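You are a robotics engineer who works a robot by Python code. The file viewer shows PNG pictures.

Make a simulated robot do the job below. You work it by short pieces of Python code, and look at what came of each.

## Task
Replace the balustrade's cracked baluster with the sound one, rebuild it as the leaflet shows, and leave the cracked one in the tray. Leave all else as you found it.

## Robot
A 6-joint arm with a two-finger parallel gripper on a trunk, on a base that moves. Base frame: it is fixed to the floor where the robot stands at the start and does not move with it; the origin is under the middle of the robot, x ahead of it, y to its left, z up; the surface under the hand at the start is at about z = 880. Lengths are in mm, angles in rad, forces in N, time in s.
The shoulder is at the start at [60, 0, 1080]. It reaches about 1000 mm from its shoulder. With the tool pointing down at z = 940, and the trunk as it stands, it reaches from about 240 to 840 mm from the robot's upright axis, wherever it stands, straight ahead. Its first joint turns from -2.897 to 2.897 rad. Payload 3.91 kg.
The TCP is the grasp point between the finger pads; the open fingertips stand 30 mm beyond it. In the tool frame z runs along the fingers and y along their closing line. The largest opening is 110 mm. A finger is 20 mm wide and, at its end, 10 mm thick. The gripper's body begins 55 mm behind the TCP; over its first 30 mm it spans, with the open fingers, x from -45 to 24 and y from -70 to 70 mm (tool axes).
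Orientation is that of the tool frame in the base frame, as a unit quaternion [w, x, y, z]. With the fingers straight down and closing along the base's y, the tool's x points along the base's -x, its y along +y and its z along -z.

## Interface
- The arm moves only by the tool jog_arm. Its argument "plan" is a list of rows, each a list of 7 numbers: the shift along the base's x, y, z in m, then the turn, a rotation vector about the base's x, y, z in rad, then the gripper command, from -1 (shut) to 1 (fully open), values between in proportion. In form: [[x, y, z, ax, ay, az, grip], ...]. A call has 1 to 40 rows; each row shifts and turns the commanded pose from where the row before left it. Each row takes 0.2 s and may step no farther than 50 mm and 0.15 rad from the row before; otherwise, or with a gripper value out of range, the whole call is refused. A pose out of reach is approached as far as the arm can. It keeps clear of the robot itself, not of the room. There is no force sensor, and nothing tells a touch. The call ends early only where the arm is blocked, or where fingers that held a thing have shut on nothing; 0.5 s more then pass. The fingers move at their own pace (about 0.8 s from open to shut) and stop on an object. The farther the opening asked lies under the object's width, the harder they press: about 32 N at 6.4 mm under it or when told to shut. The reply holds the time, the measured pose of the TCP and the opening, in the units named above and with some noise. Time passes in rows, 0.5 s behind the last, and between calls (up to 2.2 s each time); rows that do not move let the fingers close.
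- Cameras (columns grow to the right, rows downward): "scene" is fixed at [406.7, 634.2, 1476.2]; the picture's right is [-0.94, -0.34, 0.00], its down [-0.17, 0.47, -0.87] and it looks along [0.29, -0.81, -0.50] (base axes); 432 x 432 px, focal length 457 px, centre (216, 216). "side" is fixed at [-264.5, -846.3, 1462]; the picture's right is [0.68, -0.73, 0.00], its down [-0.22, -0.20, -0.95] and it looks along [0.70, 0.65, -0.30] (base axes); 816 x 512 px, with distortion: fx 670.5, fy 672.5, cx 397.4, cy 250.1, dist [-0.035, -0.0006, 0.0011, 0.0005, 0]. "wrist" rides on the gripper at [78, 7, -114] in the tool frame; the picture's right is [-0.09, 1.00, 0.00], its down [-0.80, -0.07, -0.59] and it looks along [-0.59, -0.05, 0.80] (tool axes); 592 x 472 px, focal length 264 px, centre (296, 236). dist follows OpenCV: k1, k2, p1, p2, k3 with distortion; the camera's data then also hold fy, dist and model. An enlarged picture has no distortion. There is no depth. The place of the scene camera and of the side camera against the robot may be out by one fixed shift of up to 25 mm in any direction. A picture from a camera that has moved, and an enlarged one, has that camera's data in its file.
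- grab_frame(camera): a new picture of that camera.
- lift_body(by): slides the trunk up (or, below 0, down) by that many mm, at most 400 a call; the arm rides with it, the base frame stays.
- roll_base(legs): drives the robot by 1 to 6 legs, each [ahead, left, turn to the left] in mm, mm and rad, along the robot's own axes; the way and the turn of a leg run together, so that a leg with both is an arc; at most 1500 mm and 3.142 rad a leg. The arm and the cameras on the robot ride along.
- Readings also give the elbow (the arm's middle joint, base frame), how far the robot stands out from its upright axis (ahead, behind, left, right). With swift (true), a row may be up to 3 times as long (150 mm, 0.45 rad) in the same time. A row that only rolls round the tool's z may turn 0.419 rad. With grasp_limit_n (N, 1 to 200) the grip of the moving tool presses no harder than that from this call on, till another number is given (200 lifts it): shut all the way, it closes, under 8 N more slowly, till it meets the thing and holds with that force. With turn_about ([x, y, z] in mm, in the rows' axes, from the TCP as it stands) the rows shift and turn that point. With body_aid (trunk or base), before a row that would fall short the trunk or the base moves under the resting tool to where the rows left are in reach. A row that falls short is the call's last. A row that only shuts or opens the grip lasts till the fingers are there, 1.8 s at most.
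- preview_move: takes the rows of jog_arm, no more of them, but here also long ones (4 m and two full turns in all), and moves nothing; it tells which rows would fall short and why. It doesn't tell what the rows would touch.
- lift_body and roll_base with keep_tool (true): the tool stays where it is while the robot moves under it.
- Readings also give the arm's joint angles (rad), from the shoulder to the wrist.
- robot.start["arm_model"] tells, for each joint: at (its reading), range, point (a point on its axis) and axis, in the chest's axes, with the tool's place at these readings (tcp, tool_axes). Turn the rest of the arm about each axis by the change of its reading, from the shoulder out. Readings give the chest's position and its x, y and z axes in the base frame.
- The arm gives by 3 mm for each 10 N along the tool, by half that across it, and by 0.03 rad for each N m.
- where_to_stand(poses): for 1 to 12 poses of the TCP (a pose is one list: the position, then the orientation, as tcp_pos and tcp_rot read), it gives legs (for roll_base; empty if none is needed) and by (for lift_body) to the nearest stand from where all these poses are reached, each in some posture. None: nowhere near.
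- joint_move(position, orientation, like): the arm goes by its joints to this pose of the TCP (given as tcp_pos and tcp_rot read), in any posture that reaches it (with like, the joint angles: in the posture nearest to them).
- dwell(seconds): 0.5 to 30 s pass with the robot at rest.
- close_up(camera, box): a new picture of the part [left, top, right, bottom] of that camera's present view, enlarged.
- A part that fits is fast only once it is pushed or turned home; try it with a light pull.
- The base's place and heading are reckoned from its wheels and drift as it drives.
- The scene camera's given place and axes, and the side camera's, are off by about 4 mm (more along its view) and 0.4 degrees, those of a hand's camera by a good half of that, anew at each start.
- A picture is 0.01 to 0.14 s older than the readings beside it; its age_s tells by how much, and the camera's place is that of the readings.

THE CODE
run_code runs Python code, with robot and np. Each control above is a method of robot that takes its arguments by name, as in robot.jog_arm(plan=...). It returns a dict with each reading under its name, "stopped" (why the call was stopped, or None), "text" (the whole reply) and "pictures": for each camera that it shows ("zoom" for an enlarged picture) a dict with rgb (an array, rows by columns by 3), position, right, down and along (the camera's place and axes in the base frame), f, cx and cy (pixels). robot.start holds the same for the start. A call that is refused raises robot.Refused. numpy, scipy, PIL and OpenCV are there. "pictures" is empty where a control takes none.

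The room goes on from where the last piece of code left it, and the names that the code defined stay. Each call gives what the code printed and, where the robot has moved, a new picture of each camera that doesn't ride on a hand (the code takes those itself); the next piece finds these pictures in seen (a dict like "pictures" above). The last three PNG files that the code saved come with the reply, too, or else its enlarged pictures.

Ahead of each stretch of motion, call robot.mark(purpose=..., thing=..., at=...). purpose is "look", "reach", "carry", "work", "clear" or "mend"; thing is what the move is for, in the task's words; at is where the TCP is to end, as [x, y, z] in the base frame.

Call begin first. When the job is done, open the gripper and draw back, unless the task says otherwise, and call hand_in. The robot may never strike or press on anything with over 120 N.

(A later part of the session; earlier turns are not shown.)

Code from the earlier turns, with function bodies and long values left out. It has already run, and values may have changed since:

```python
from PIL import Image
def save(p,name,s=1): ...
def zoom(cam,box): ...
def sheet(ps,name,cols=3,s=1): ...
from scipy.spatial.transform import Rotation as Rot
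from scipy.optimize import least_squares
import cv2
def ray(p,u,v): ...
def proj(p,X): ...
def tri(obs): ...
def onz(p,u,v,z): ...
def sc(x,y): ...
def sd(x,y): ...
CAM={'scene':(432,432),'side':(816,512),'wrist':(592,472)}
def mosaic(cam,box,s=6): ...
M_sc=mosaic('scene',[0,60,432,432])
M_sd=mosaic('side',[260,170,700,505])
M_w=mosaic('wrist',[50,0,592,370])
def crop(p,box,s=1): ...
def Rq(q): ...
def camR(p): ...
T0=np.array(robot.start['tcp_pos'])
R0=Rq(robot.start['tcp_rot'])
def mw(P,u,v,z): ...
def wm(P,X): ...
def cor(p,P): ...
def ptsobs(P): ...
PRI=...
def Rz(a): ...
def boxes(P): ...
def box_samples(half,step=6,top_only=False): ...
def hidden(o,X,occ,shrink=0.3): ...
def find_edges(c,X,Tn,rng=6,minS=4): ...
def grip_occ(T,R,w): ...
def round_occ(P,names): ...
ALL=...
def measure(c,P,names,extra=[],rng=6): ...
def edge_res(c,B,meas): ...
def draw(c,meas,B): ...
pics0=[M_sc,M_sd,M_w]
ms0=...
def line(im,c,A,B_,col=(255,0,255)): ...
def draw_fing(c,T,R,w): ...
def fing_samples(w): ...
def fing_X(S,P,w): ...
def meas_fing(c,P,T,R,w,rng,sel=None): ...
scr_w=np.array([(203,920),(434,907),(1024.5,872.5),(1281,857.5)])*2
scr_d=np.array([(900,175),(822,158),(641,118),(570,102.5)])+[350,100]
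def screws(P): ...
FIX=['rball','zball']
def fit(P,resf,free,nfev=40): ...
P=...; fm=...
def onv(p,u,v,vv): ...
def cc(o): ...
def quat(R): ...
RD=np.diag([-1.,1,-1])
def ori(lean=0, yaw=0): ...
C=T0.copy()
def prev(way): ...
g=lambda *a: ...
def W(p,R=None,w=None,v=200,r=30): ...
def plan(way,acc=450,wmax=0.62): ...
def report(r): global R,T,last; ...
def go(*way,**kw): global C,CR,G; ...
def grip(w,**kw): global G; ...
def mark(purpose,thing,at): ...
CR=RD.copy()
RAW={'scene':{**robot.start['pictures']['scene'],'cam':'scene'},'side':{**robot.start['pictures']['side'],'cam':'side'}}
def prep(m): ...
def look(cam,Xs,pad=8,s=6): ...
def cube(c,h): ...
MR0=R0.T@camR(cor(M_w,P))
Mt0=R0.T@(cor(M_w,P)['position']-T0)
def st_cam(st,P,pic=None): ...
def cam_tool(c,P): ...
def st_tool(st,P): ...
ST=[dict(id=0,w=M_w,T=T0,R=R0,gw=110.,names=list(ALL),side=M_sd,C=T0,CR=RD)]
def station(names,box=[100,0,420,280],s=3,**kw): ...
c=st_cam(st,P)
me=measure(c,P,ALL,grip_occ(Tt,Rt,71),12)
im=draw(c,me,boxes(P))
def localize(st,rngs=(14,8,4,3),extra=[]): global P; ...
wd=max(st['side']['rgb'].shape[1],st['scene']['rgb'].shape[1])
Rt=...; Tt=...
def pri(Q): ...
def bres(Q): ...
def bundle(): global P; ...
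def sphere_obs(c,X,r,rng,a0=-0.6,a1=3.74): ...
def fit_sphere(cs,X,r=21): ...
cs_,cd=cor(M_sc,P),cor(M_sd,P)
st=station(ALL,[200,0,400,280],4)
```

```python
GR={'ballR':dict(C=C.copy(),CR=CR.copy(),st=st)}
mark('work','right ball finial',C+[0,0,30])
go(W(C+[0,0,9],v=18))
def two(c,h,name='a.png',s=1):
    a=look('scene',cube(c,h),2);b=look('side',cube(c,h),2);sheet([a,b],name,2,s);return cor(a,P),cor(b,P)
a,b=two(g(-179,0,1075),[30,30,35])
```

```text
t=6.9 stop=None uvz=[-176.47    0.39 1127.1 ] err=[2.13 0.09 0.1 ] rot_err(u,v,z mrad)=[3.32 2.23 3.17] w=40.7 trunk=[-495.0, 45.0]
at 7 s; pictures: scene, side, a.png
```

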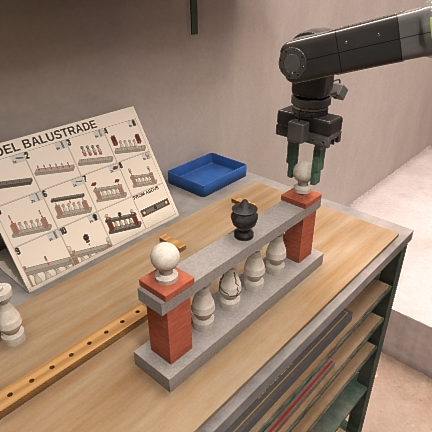

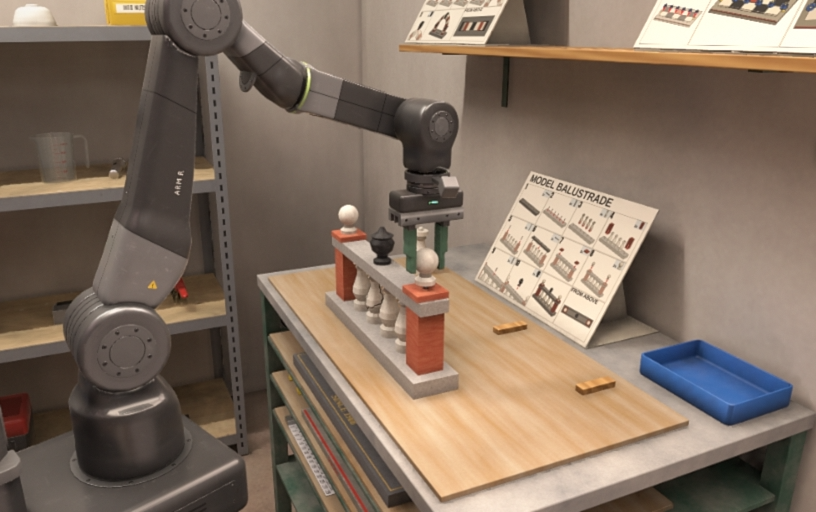

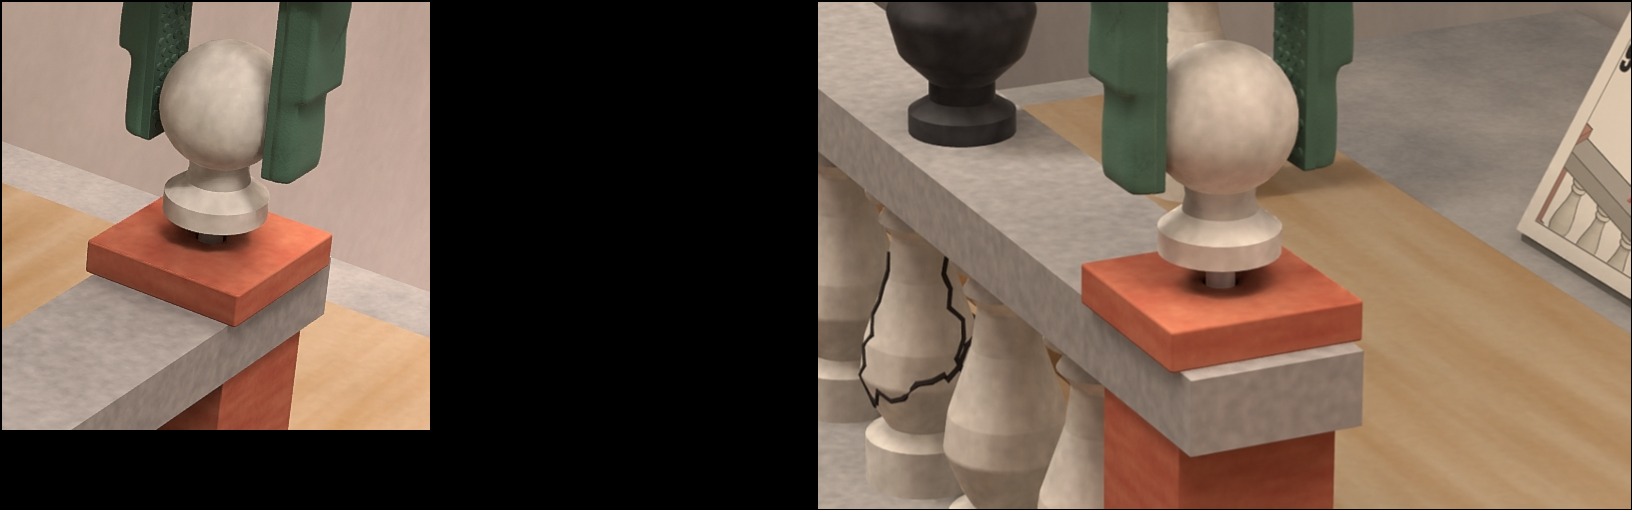

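```python
go(W(C+[0,0,21],v=60))
a,b=two(g(-179,0,1085),[30,30,35])
X,r_,e=fit_sphere([a,b],g(-179,0,1134));print(wm(P,X),r_,e)
```

```text
t=7.8 stop=None uvz=[-176.64    0.24 1148.4 ] err=[ 1.96 -0.06  0.4 ] rot_err(u,v,z mrad)=[3.32 2.23 3.17] w=40.7 trunk=[-495.0, 45.0]
[-179.13    0.18 1133.56] 20.81143690946543 0.10427985700771103
at 8 s; pictures: scene, side, a.png
```

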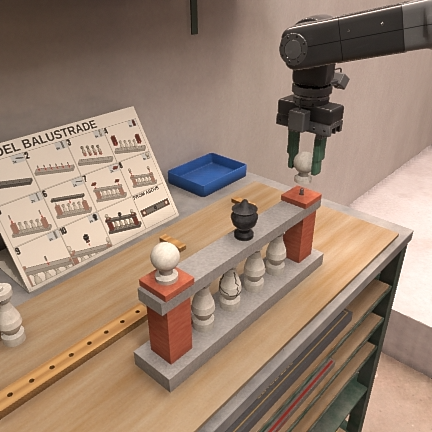

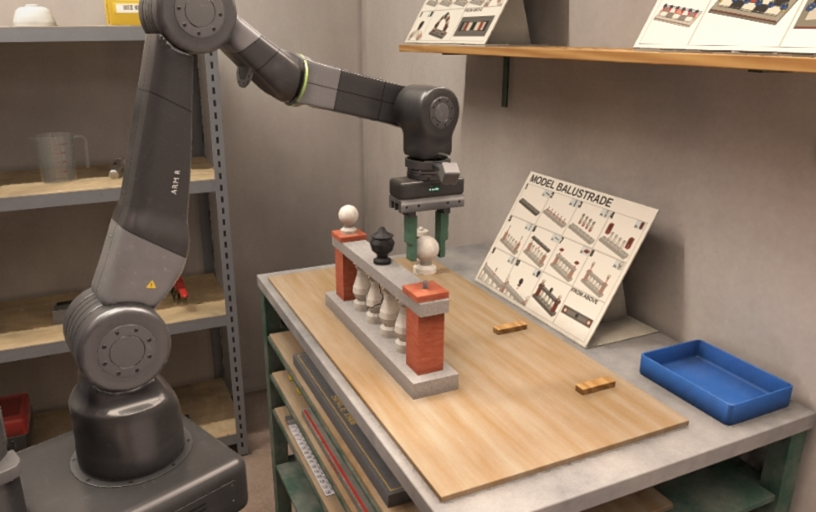

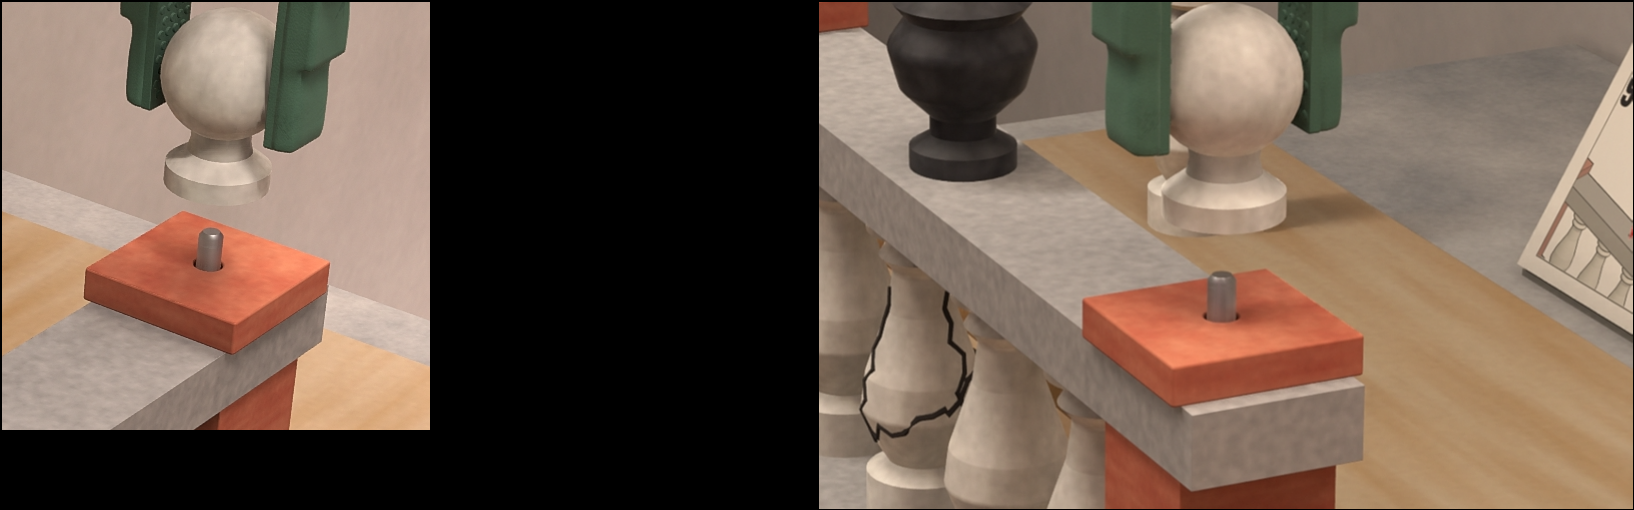

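```python
PK={'ballR':g(-360,0,945.6)}
mark('carry','right ball finial',PK['ballR'])
go(W(g(-360,0,1148),r=100),W(g(-360,0,958),r=0),W(PK['ballR'],v=30))
a,b=two(g(-360,0,920),[30,30,35])
X,r_,e=fit_sphere([a,b],g(-360,0,932));print(wm(P,X),r_,e, wm(P,X)[2]-38.45)
```

```text
t=11.5 stop=None uvz=[-359.36    0.03  946.1 ] err=[0.64 0.03 0.5 ] rot_err(u,v,z mrad)=[4.44 0.56 3.17] w=40.7 trunk=[-495.0, 45.0]
[-360.45    0.2   933.31] 20.75262712157376 0.1362673351152619 894.8623127299451
at 11 s; pictures: scene, side, a.png
```

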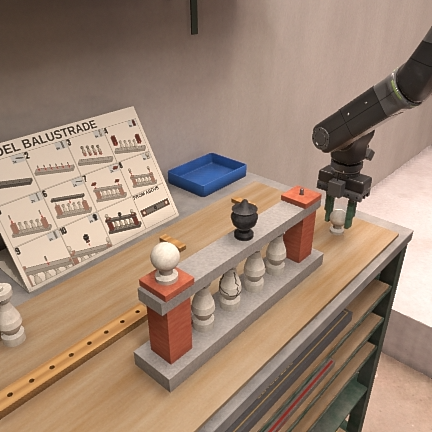

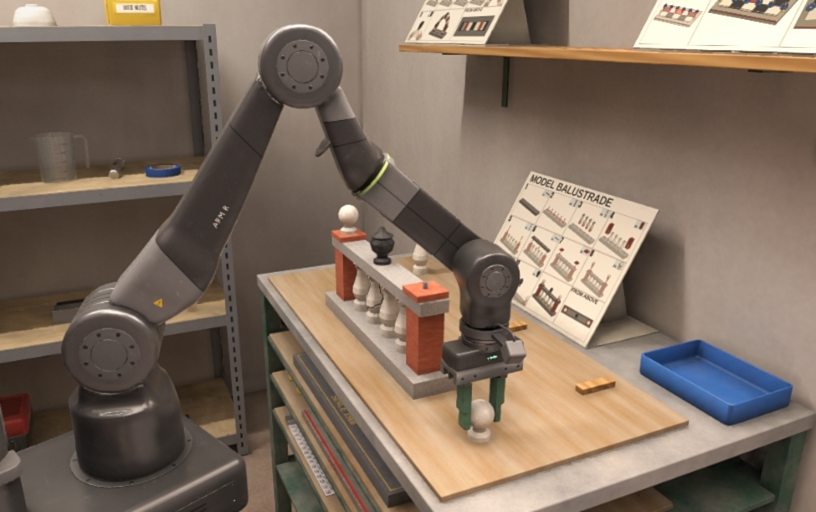

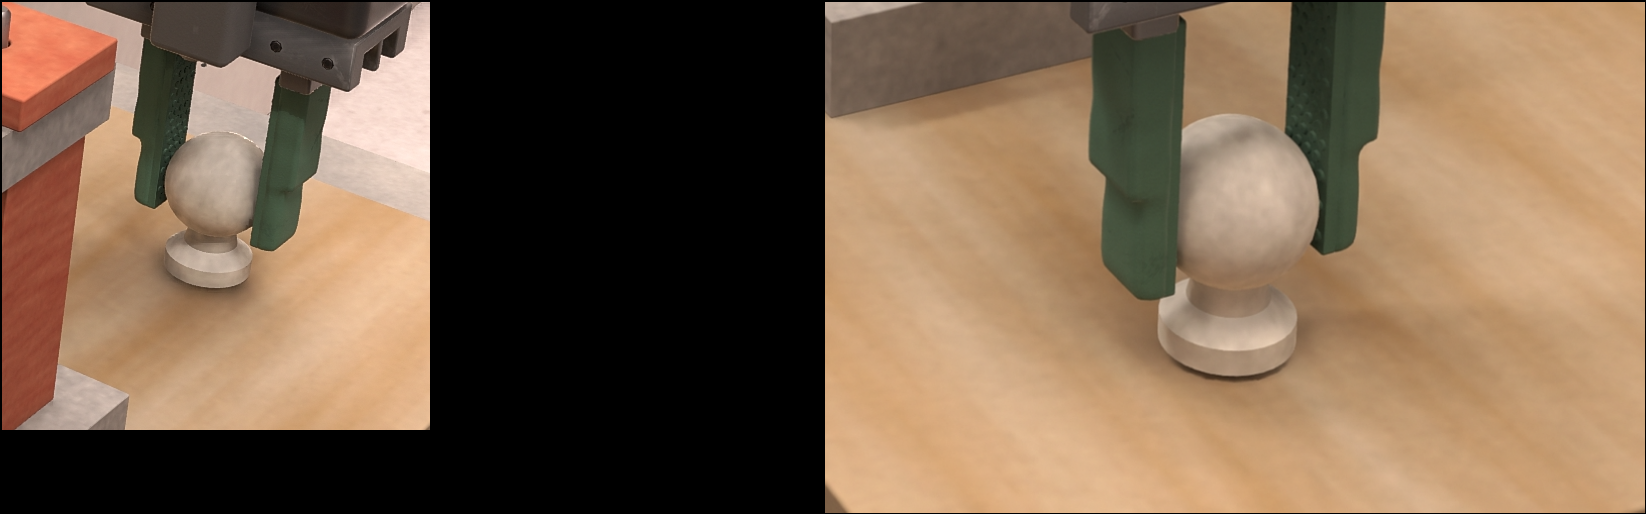

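```python
NOW=[k for k in ALL if k!='ballR']
st=station(NOW,[0,0,592,280],3);localize(st,extra=[(g(-360,0,925),Rz(P['th']),np.array([22,22,31]))])
c=st_cam(st,P);Image.fromarray(draw(c,st['me'],boxes(P))).save('a.png')
def held_sphere(st,guess=(0,0,14)):
    c=st_cam(st,P);Tt,Rt=cam_tool(c,P);X=Tt+Rt@np.array(guess,float)
    for rng in (12,4,3):
        d=np.concatenate([sphere_obs(c,X,20.8,rng,0.5,2.64),sphere_obs(c,X,20.8,rng,3.64,5.78)])
        X=least_squares(lambda x:(np.linalg.norm(np.cross(x-c['position'],d),axis=1)-20.8)/0.1,X,loss='soft_l1').x
    return Rt.T@(X-Tt),wm(P,X)
print(held_sphere(ST[2]),held_sphere(ST[3]))
```

```text
st 3 n 27 med 0.41 delta [ 2.3   1.91 -0.18  0.06 -2.44  0.91] tool uvz [-358.8     2.44  945.03] minus cmd [ 1.2   2.44 -0.57] rot [-1.23  3.33  3.5 ]
(array([ 0.53,  0.  , 14.24]), array([-178.59,    0.11, 1104.51])) (array([ 0.52,  0.01, 14.26]), array([-359.27,    2.45,  930.77]))
at 11 s; pictures: a.png
```

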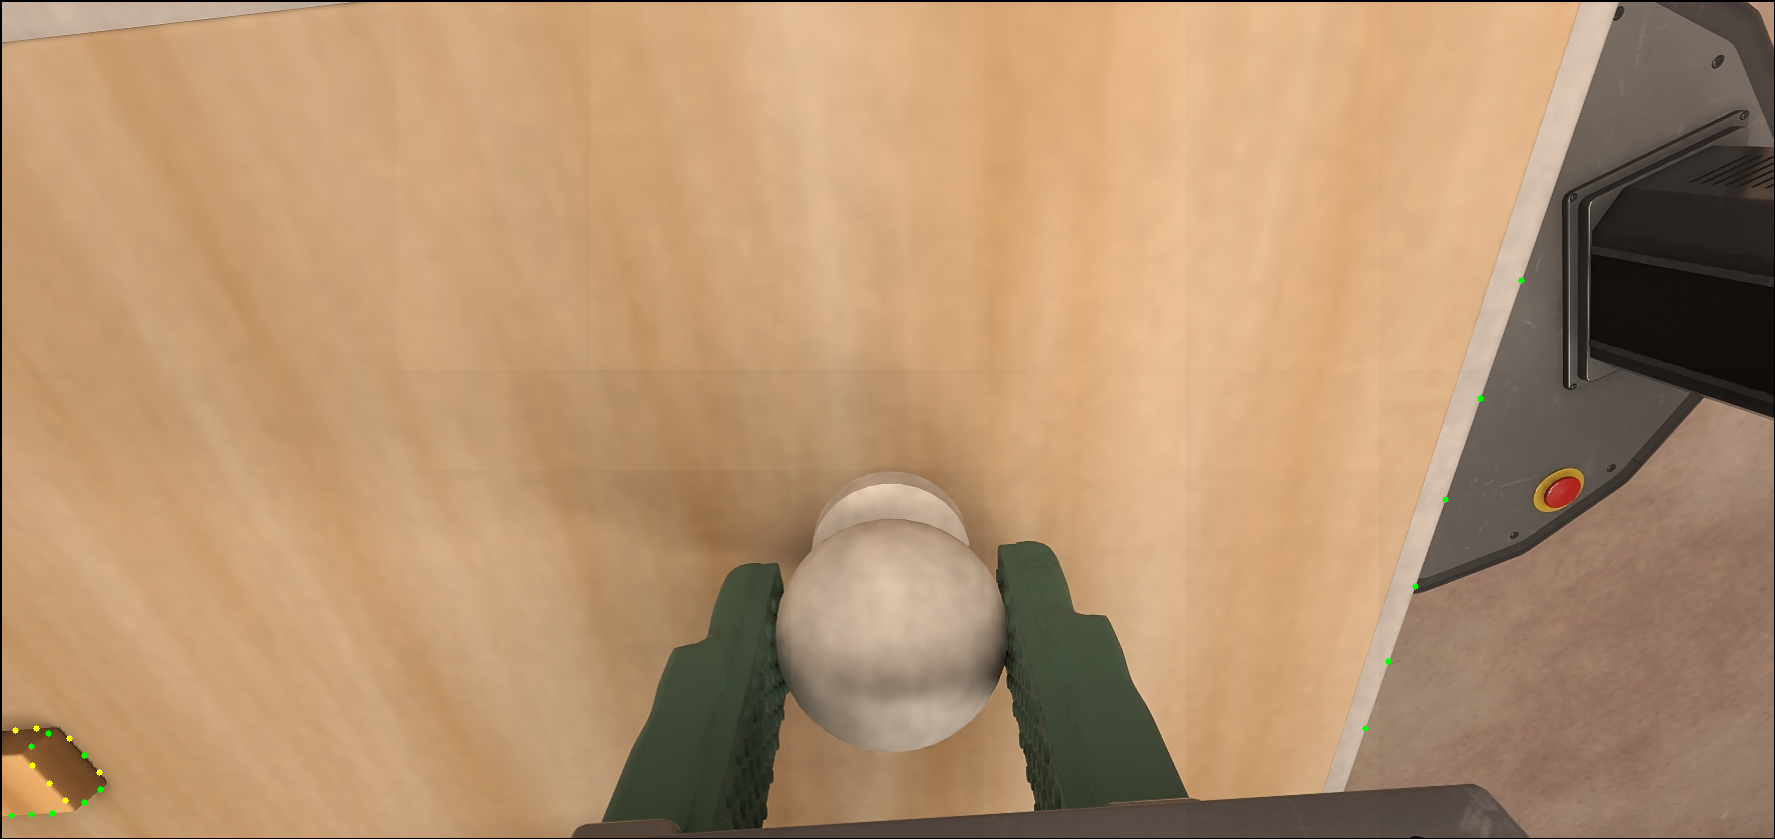

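```python
del ST[3]['me']
for i in range(6):P[f'k3_{i}']=0.
cs_,cd=cor(M_sc,P),cor(M_sd,P)
def tie(X): return [(M_sc,proj(cor(M_sc,P),X)[0]),(M_sd,proj(cor(M_sd,P),X)[0])]
ST[3]['tie']=(np.array([0.52,0,14.25]),tie(X));ST[2]['tie']=(np.array([0.52,0,14.25]),tie(g(-178.92,0.05,1104.12)))
_bres=bres
def bres(Q):
    r=[_bres(Q)]
    for st in ST:
        if 'tie' in st:
            Tt,Rt=st_tool(st,Q)
            for pic,uv in st['tie'][1]: r.append((proj(cor(pic,Q),Tt+Rt@st['tie'][0])[0]-uv)/0.5)
    return np.concatenate(r)
PRI.update({k:PRI[k]*2 for k in PRI})
bundle()
```

```text
{'x0': 576.29, 'y0': 4.05, 'th': -0.39, 'zb': 891.56, 'Lp': 225.01, 'Wp': 42.48, 'zp': 921.23, 'up': 180.05, 'wp': 23.82, 'zr0': 1031.79, 'Lr': 215.07, 'Wr': 26.04, 'zr1': 1053.81, 'wc': 28.8, 'zc': 1065.11, 'zball': 1104.6, 'rball': 21.0, 'sc0': -0.28, 'sc1': -0.62, 'sc2': -5.97, 'sc3': 0.4, 'sc4': 0.71, 'sc5': 4.37, 'sd0': 0.47, 'sd1': 1.95, 'sd2': -1.05, 'sd3': -6.03, 'sd4': -1.78, 'sd5': -0.37, 'w0': -0.64, 'w1': -1.06, 'w2': 5.52, 'w3': 3.18, 'w4': 0.48, 'w5': -0.05, 's0': -10.99, 's1': 10.46, 's2': 0.56, 'bu0': -460.63, 'bu1': 458.52, 'bv0': -115.42, 'bv1': 323.99, 'b1u': -59.95, 'b2u': -320.08, 'bav0': 220.46, 'bav1': 290.0, 'baw': 9.79, 'baz': 902.92, 'sx': 22.93, 'sy1': 25.29, 'sy2': 46.11, 'sz': -64.38, 'fz': 29.99, 'fy': 0.84, 'fx': 10.08, 'm0': 0.64, 'm1': 0.02, 'm2': -0.49, 'm3': 0.09, 'm4': -3.08, 'm5': -0.16, 'k0_0': -1.2, 'k0_1': -0.02, 'k0_2': -0.16, 'k0_3': -1.9, 'k0_4': 0.77, 'k0_5': -0.18, 'k1_0': 0.29, 'k1_1': 0.29, 'k1_2': -0.85, 'k1_3': -0.03, 'k1_4': -0.19, 'k1_5': -0.14, 'gw0': 110.16, 'gw1': 71.04, 'k2_0': -0.11, 'k2_1': -0.28, 'k2_2': 0.29, 'k2_3': 0.78, 'k2_4': 0.58, 'k2_5': 0.2, 'k3_0': -0.0, 'k3_1': 0.68, 'k3_2': 0.35, 'k3_3': 0.27, 'k3_4': 0.32, 'k3_5': 0.13}
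0 [-353.77  -54.17 1185.34] -cmd [-0.13  0.35 -0.06] -read [-0.13  0.35 -0.06] rot-cmd [ 1.28 -0.47 -0.44]
1 [-180.49   -1.02 1166.86] -cmd [ 0.44 -0.27  0.86] -read [0.71 0.15 0.46] rot-cmd [ 1.51 -2.4   2.86]
2 [-179.34    0.17 1118.15] -cmd [1.49 0.08 0.15] -read [-0.39 -0.21 -0.25] rot-cmd [2.18 0.83 3.81]
3 [-362.42    0.25  946.07] -cmd [-0.18  0.49  0.47] -read [-0.83  0.47 -0.03] rot-cmd [2.55 1.73 2.94]
at 11 s; pictures: none, as the robot has not moved
```

```python
P['zball']=P['zc']+38.7
U=mw(P,1,0,0)-mw(P,0,0,0);V=mw(P,0,1,0)-mw(P,0,0,0);Z=np.array([0,0,1.])
def d3(u,v,z): return u*U+v*V+z*Z
def turn(Rr,u,v,z): return Rot.from_rotvec(d3(u,v,z)*1e-3).as_matrix()@Rr
RV=turn(ori(),-2,-0.5,-3)
PK['ballR']=C-1.9*Z
go(W(PK['ballR'],v=15))
mark('clear','right ball finial',C+50*Z)
grip(74)
a,b=two(g(-362,0,920),[30,30,35],'b.png')
X,r_,e=fit_sphere([a,b],g(-362,0,931));print(wm(P,X),r_,e);POS={'ballR':X}
mark('reach','right cap',g(-181,0,1084.7))
go(W(g(-362,0,1125),RV,r=110),W(g(-181,0,1125),r=28),W(g(-181,0,1084.7),v=80))
st=station(NOW,[200,0,400,280],4);localize(st)
save(st['w'],'c.png',0.7)
a,b=two(g(-180,0,1070),[30,45,30])
```

```text
t=12.2 stop=None uvz=[-361.63   -0.31  945.5 ] err=[ 0.6  -0.07  1.8 ] rot_err(u,v,z mrad)=[3.32 2.23 3.17] w=40.7 trunk=[-495.0, 45.0]
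t=12.9 stop=None uvz=[-362.71   -0.3   945.4 ] err=[-0.47 -0.06  1.7 ] rot_err(u,v,z mrad)=[4.98 3.34 3.17] w=74.3 trunk=[-495.0, 45.0]
[-363.28   -0.32  929.58] 20.904736189980298 0.06878270374451567
t=16.0 stop=None uvz=[-180.39   -0.76 1084.6 ] err=[ 0.61 -0.76 -0.1 ] rot_err(u,v,z mrad)=[ 5.32  2.74 -1.19] w=74.3 trunk=[-495.0, 45.0]
st 4 n 149 med 0.34 delta [1.52 1.37 0.22 0.14 1.08 0.68] tool uvz [-179.83   -0.81 1084.78] minus cmd [ 1.17 -0.81  0.08] rot [ 5.72  1.62 -2.46]
at 16 s; pictures: scene, side, b.png, c.png, a.png
```

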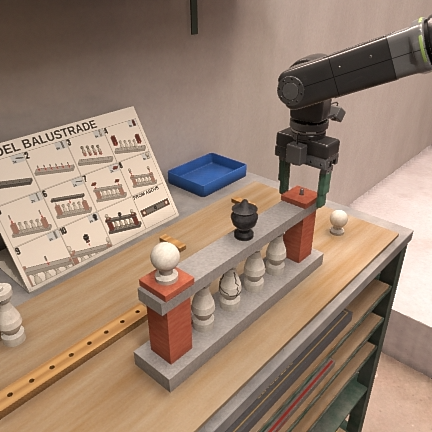

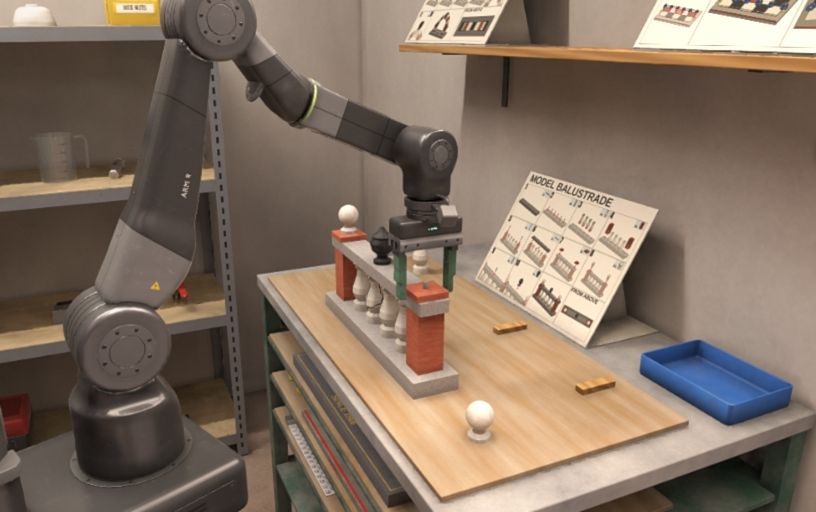

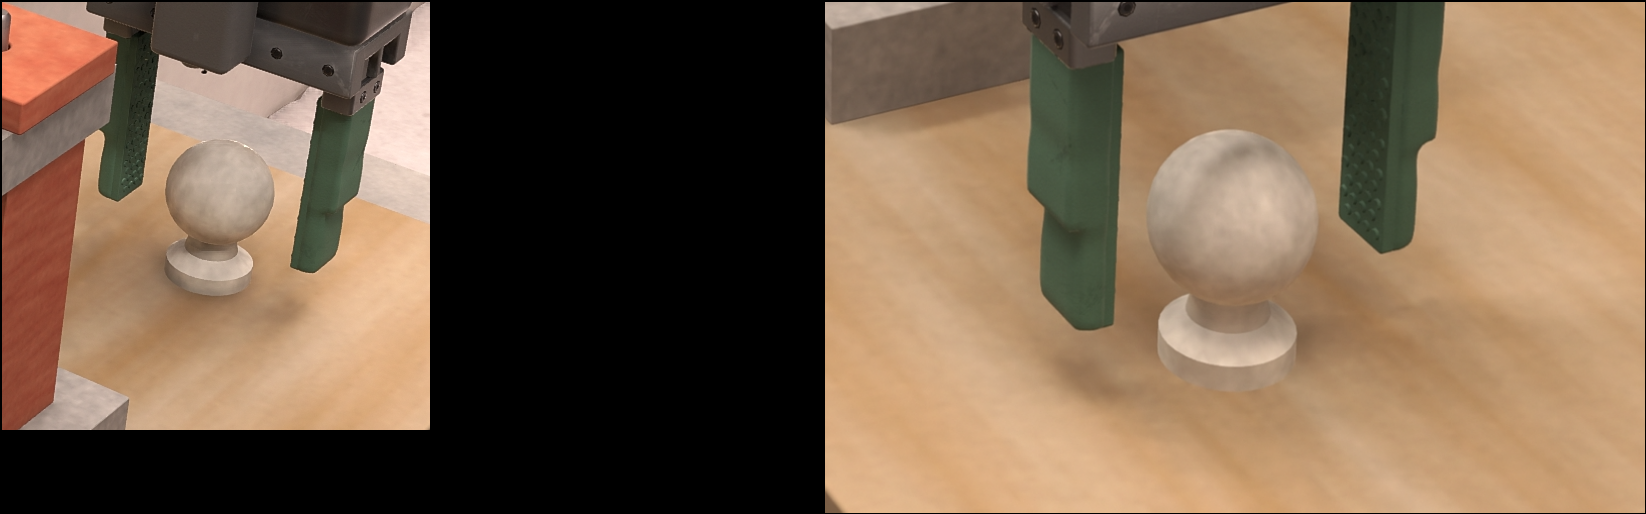

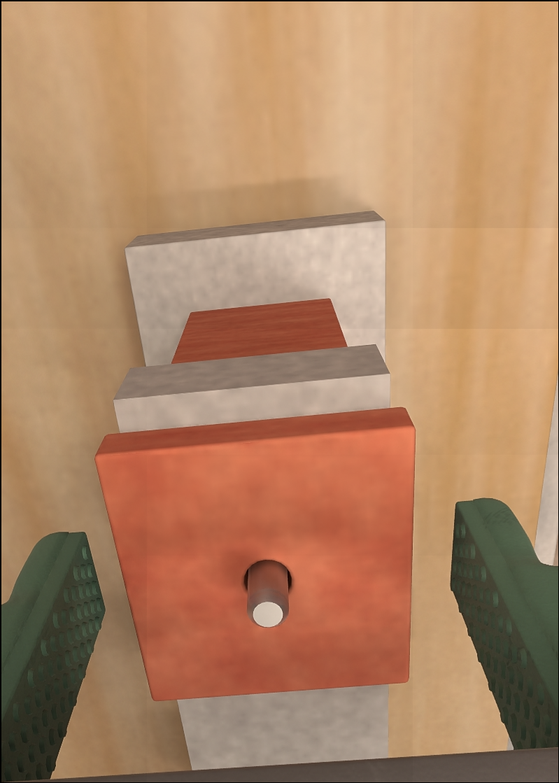

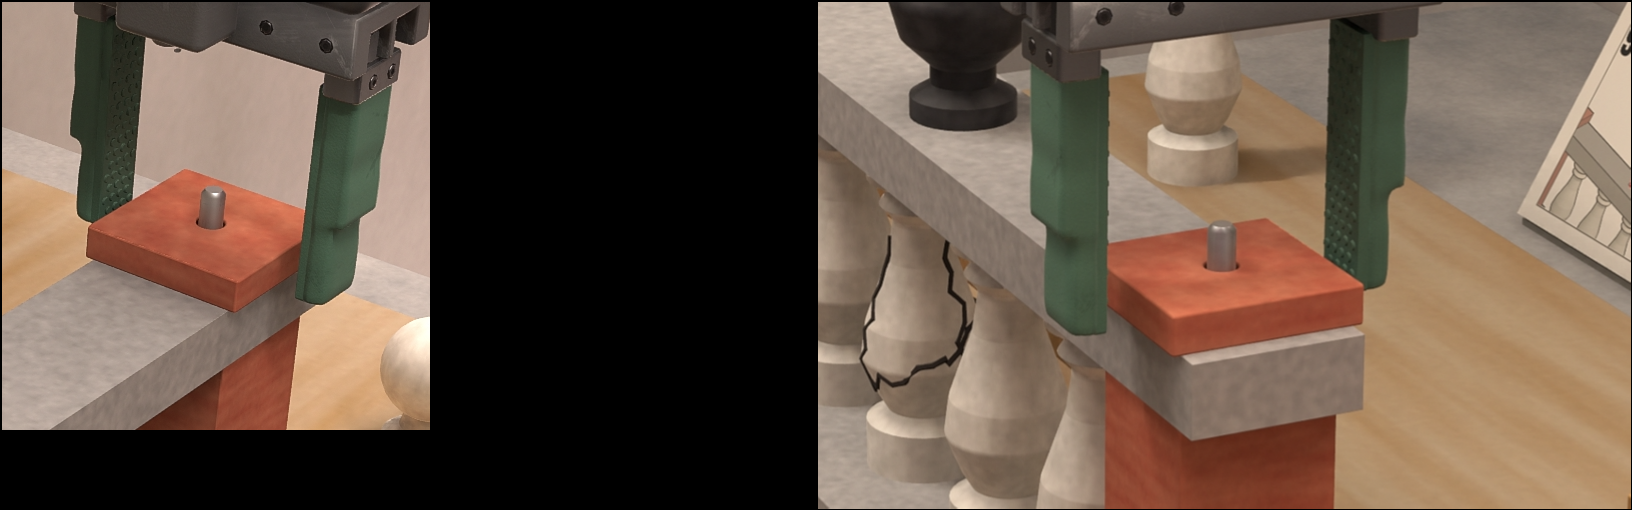

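```python
grip(0)
GR['capR']=dict(C=C.copy(),CR=CR.copy())
mark('work','right cap',C+36*Z)
go(W(C+d3(0,0.4,8),v=30,r=0),W(C+d3(0,0.4,38),v=50))
a,b=two(g(-180,0,1080),[30,45,30])
def fit_box(cs,box,occ=[],rngs=(10,5,3),sig=(5,5,5,30,30,30),show=None):
    ce,Rb,hf=box;x=np.zeros(6);ce0,R0_=ce,Rb
    f=lambda x:(ce0+x[:3],Rot.from_rotvec(x[3:]*1e-3).as_matrix()@R0_,hf)
    for rng in rngs:
        ce,Rb,_=f(x);S,Tn=box_samples(hf,3);X=ce+(S*hf)@Rb.T;ms=[]
        for c in cs:
            m,n,ok=find_edges(c,X,Tn@Rb.T,rng);ok&=~hidden(c['position'],X,occ+[f(x)]);ms.append({'b':(S[ok],m[ok],n[ok])})
        s=least_squares(lambda x:np.concatenate([edge_res(c,{'b':f(x)},me)/(rng/5) for c,me in zip(cs,ms)]+[x/np.array(sig)]),x,loss='soft_l1');x=s.x
    ce,Rb,_=f(x)
    print('box uvz',wm(P,ce),'bottom',round(ce[2]-hf[2],2),'rot(u,v,z)',(Rot.from_matrix(Rb@Rz(P['th']).T).as_rotvec()*1000@Rz(P['th']))[[1,0,2]],'n',[len(m['b'][0]) for m in ms],'med',round(np.median(np.abs(s.fun))*rng/5,2))
    if show: sheet([draw(c,me,{'b':f(x)}) for c,me in zip(cs,ms)],show,len(cs))
    return f(x)
HC=boxes(P)['capR'][2]
bx=fit_box([a,b],(T-25.3*Z,Rz(P['th']),HC),grip_occ(T,R,57))
```

```text
t=17.0 stop=None uvz=[-179.77   -0.58 1085.1 ] err=[ 1.23 -0.58  0.4 ] rot_err(u,v,z mrad)=[ 3.11 -1.16 -1.19] w=57.1 trunk=[-495.0, 45.0]
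t=18.9 stop=None uvz=[-179.52    0.29 1123.1 ] err=[ 1.48 -0.11  0.4 ] rot_err(u,v,z mrad)=[ 3.11 -1.16 -1.19] w=57.1 trunk=[-495.0, 45.0]
box uvz [-179.93    0.37 1098.35] bottom 1092.7 rot(u,v,z) [ 0.85  1.56 -1.16] n [72, 70] med 0.4
at 19 s; pictures: scene, side, a.png
```

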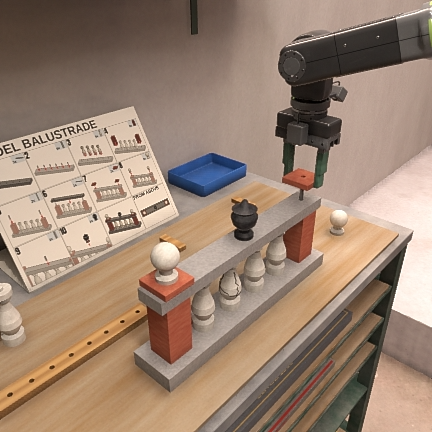

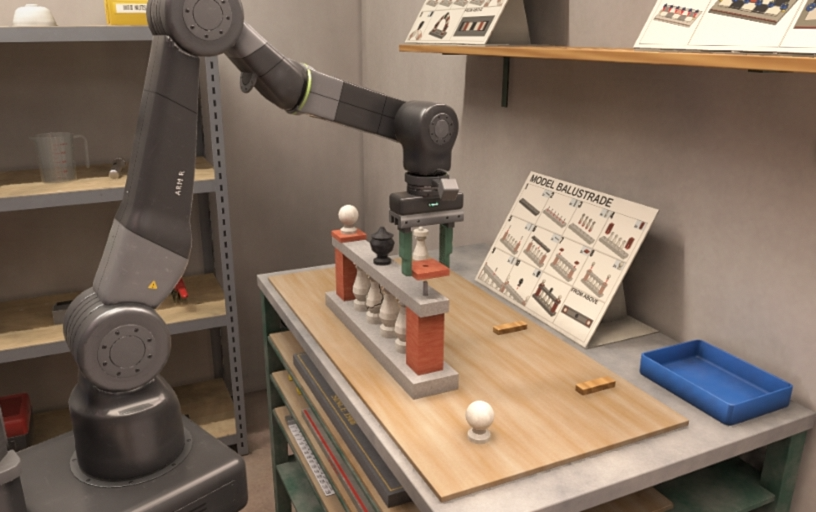

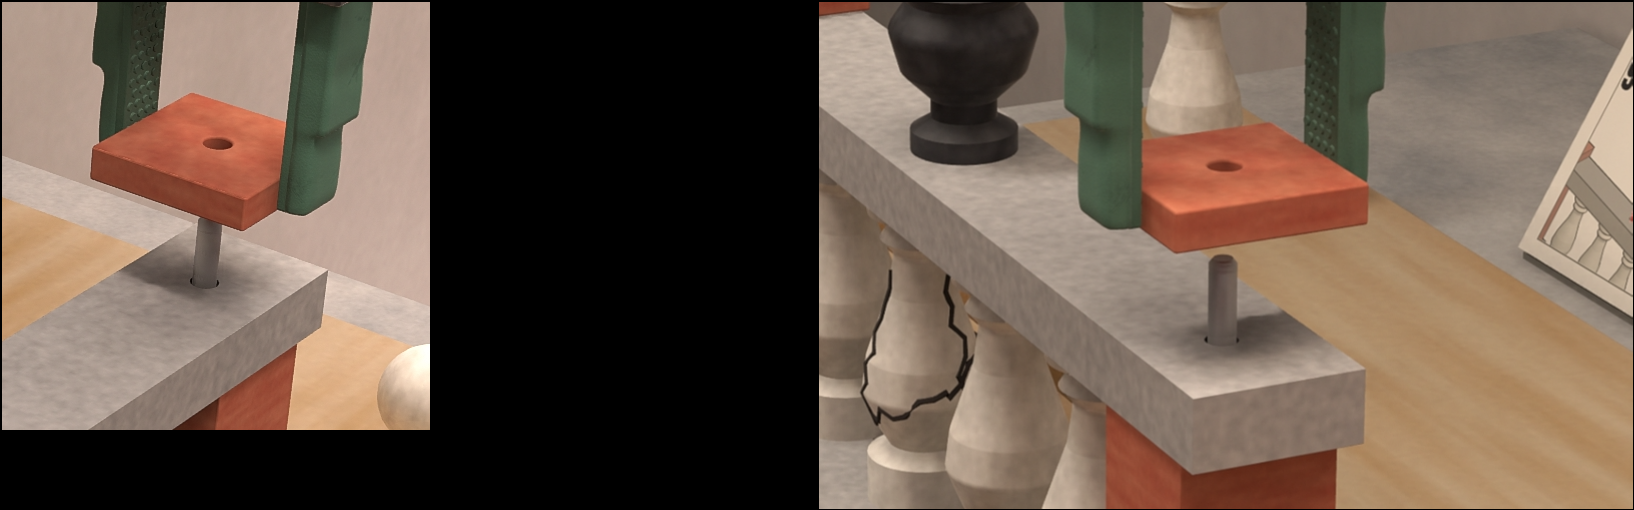

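```python
NOW.remove('capR')
PK['capR']=g(-295,0,920.6)
mark('carry','right cap',PK['capR'])
go(W(g(-295,0,C[2]),r=55),W(g(-295,0,932),r=0),W(PK['capR'],v=30))
mark('clear','right cap',C+50*Z)
grip(70)
mark('reach','left ball finial',g(179.3,0.3,1117.7))
go(W(g(-295,0,1178),r=120),W(g(179.3,0.3,1178),r=45),W(g(179.3,0.3,1117.7),w=58,v=100))
st=station(NOW,[200,0,400,280],4);localize(st);print(held_sphere(st))
save(st['w'],'c.png',0.7)
a,b=two(g(-320,0,910),[60,30,25]);POS['capR']=fit_box([a,b],(g(-295,0,896.6),Rz(P['th']),HC),[(POS['ballR']-8*Z,Rz(P['th']),np.array([21,21,30]))])
```

```text
t=21.5 stop=None uvz=[-293.5    -0.53  923.1 ] err=[ 1.5  -0.53  2.5 ] rot_err(u,v,z mrad)=[ 1.46 -2.27 -1.19] w=57.1 trunk=[-495.0, 45.0]
t=22.3 stop=None uvz=[-294.12    0.05  922.5 ] err=[0.88 0.05 1.9 ] rot_err(u,v,z mrad)=[ 1.46 -2.27 -1.19] w=70.0 trunk=[-495.0, 45.0]
t=28.0 stop=None uvz=[ 180.53   -0.47 1118.5 ] err=[ 1.23 -0.77  0.8 ] rot_err(u,v,z mrad)=[-2.44 -0.07 -2.86] w=57.1 trunk=[-495.0, 45.0]
st 5 n 68 med 0.29 delta [ 0.31  0.54 -0.34 -6.12  4.62 -0.01] tool uvz [ 181.44   -0.61 1117.41] minus cmd [ 2.14 -0.91 -0.29] rot [-1.08 -7.28 -2.63]
(array([ 1.4 , -0.7 , 13.23]), array([ 179.93,    0.12, 1104.2 ]))
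box uvz [-295.25   -0.04  897.47] bottom 891.82 rot(u,v,z) [-4.05  1.71 -2.05] n [96, 73] med 0.17
at 28 s; pictures: scene, side, c.png, a.png
```

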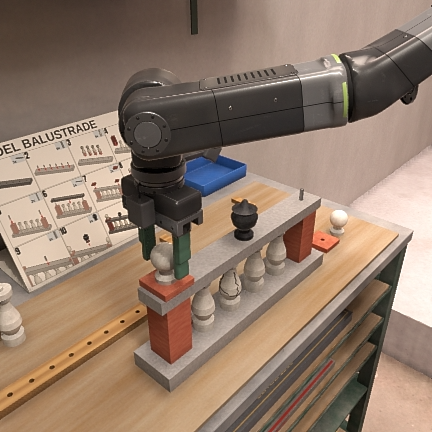

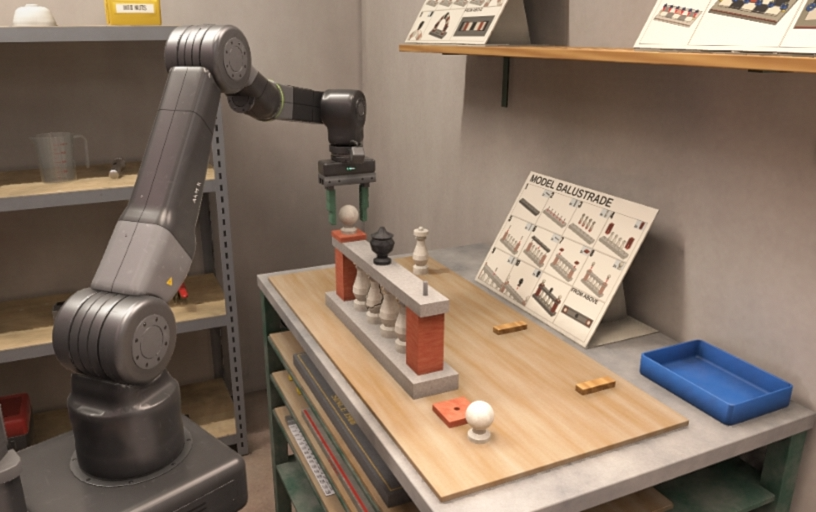

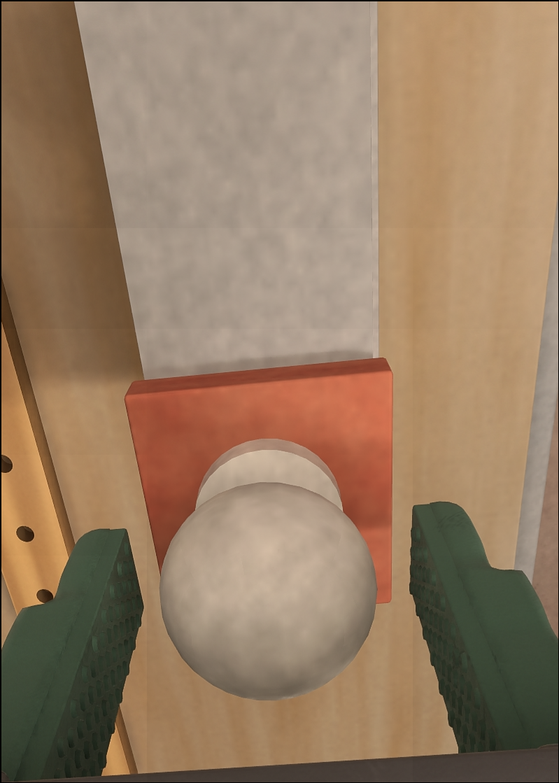

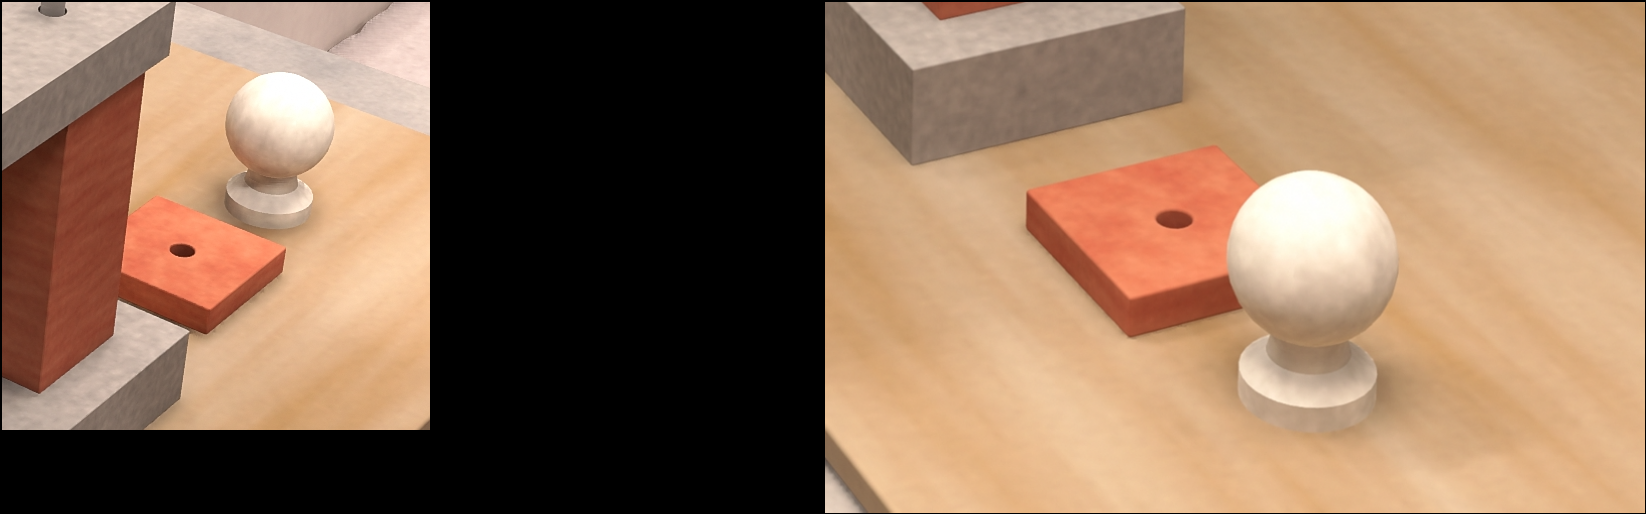

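```python
def held_sphere(st,guess=(0,0,14),rb=20.95):
    c=st_cam(st,P);Tt,Rt=cam_tool(c,P);X=Tt+Rt@np.array(guess,float)
    for rng in (14,5,3):
        d=np.concatenate([sphere_obs(c,X,rb,rng,0.5,2.64),sphere_obs(c,X,rb,rng,3.64,5.78)])
        X=least_squares(lambda x:(np.linalg.norm(np.cross(x-c['position'],d),axis=1)-rb)/0.1,X,loss='soft_l1').x
    return Rt.T@(X-Tt),wm(P,X)
grip(0)
GR['ballL']=dict(C=C.copy(),CR=CR.copy())
mark('work','left ball finial',C+30*Z)
go(W(C+d3(0,0.3,8),v=30,r=0),W(C+d3(0,0.3,30),v=55))
a,b=two(g(180,0,1095),[30,30,45])
X,r_,e=fit_sphere([a,b],g(180,0,1134));print(wm(P,X),r_,e)
```

```text
t=29.3 stop=None uvz=[ 180.57   -0.37 1118.6 ] err=[ 1.27 -0.67  0.9 ] rot_err(u,v,z mrad)=[-1.87 -4.5  -2.86] w=40.5 trunk=[-495.0, 45.0]
t=30.5 stop=None uvz=[ 181.97    0.67 1149.4 ] err=[2.67 0.07 1.7 ] rot_err(u,v,z mrad)=[-1.87 -4.5  -2.86] w=40.5 trunk=[-495.0, 45.0]
[ 180.18    0.76 1134.52] 20.950243382942634 0.04582043038608319
at 31 s; pictures: scene, side, a.png
```

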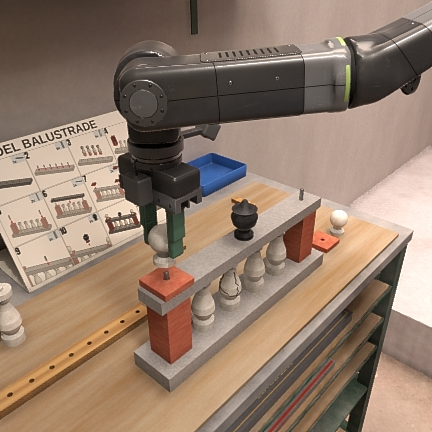

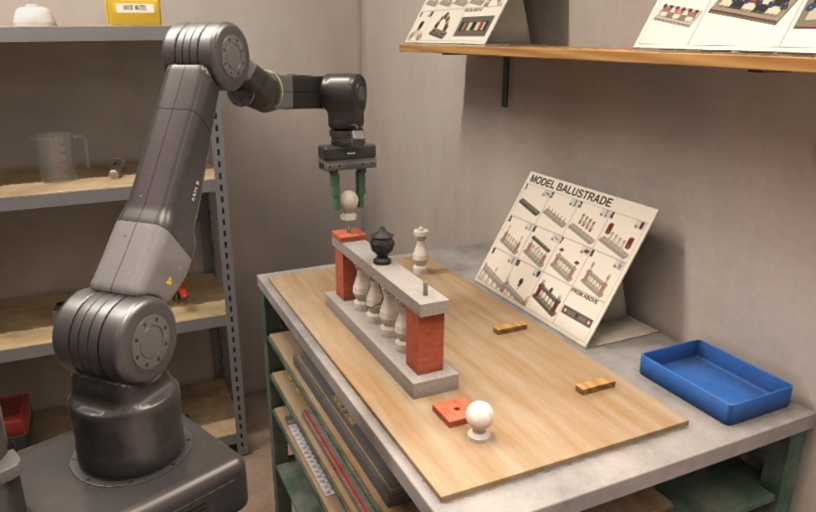

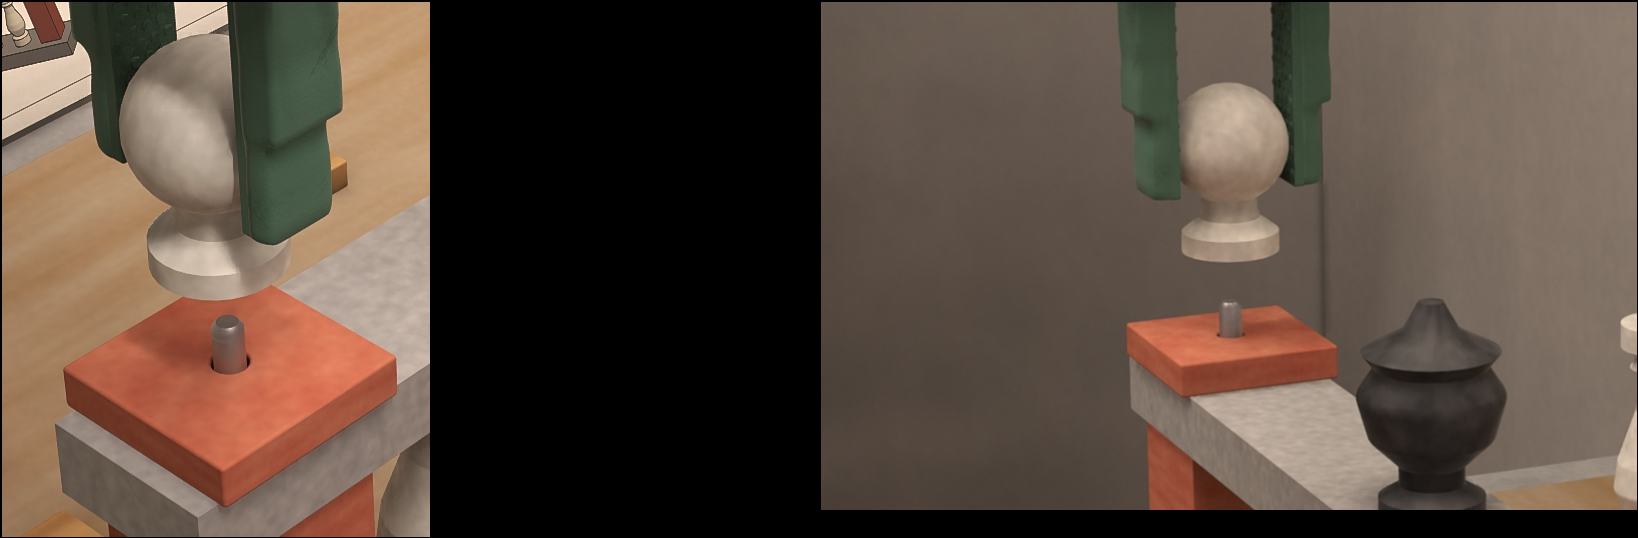

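```python
NOW.remove('ballL')
PK['ballL']=g(405,-40,943.8)
mark('carry','left ball finial',PK['ballL'])
go(W(g(405,-40,C[2]),r=120),W(g(405,-40,956),r=0),W(PK['ballL'],v=30))
b=look('side',cube(g(405,-40,920),[30,30,30]));save(b,'b.png')
mark('clear','left ball finial',C+50*Z)
grip(74)
st=station(NOW,[230,120,370,260],4);print(held_sphere(st));POS['ballL']=g(*held_sphere(st)[1]);PK['ballL_T']=T.copy()
mark('reach','left cap',g(179.3,0.5,1084.7))
go(W(g(405,-40,1125),r=120),W(g(179.3,0.5,1125),r=28),W(g(179.3,0.5,1084.7),v=80))
st=station(NOW,[100,0,450,280],4);localize(st)
save(st['w'],'c.png',0.7)
a,b=two(g(180,0,1070),[30,45,30])
```

```text
t=33.7 stop=None uvz=[406.95 -40.14 944.7 ] err=[ 1.95 -0.14  0.9 ] rot_err(u,v,z mrad)=[-1.87 -4.5  -2.86] w=40.5 trunk=[-495.0, 45.0]
t=34.4 stop=None uvz=[406.84 -40.42 944.9 ] err=[ 1.84 -0.42  1.1 ] rot_err(u,v,z mrad)=[-1.87 -4.5  -2.86] w=74.5 trunk=[-495.0, 45.0]
(array([ 0.38,  0.57, 14.69]), array([403.78, -40.06, 929.67]))
t=37.7 stop=None uvz=[ 179.03   -0.17 1085.7 ] err=[-0.27 -0.67  1.  ] rot_err(u,v,z mrad)=[ 0.91 -5.05 -1.2 ] w=74.5 trunk=[-495.0, 45.0]
st 7 n 75 med 0.46 delta [ 1.25  1.8  -1.45 -5.86  7.82 -0.16] tool uvz [ 180.29   -0.06 1084.93] minus cmd [ 0.99 -0.56  0.23] rot [  3.92 -11.7   -1.86]
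at 38 s; pictures: scene, side, b.png, c.png, a.png
```

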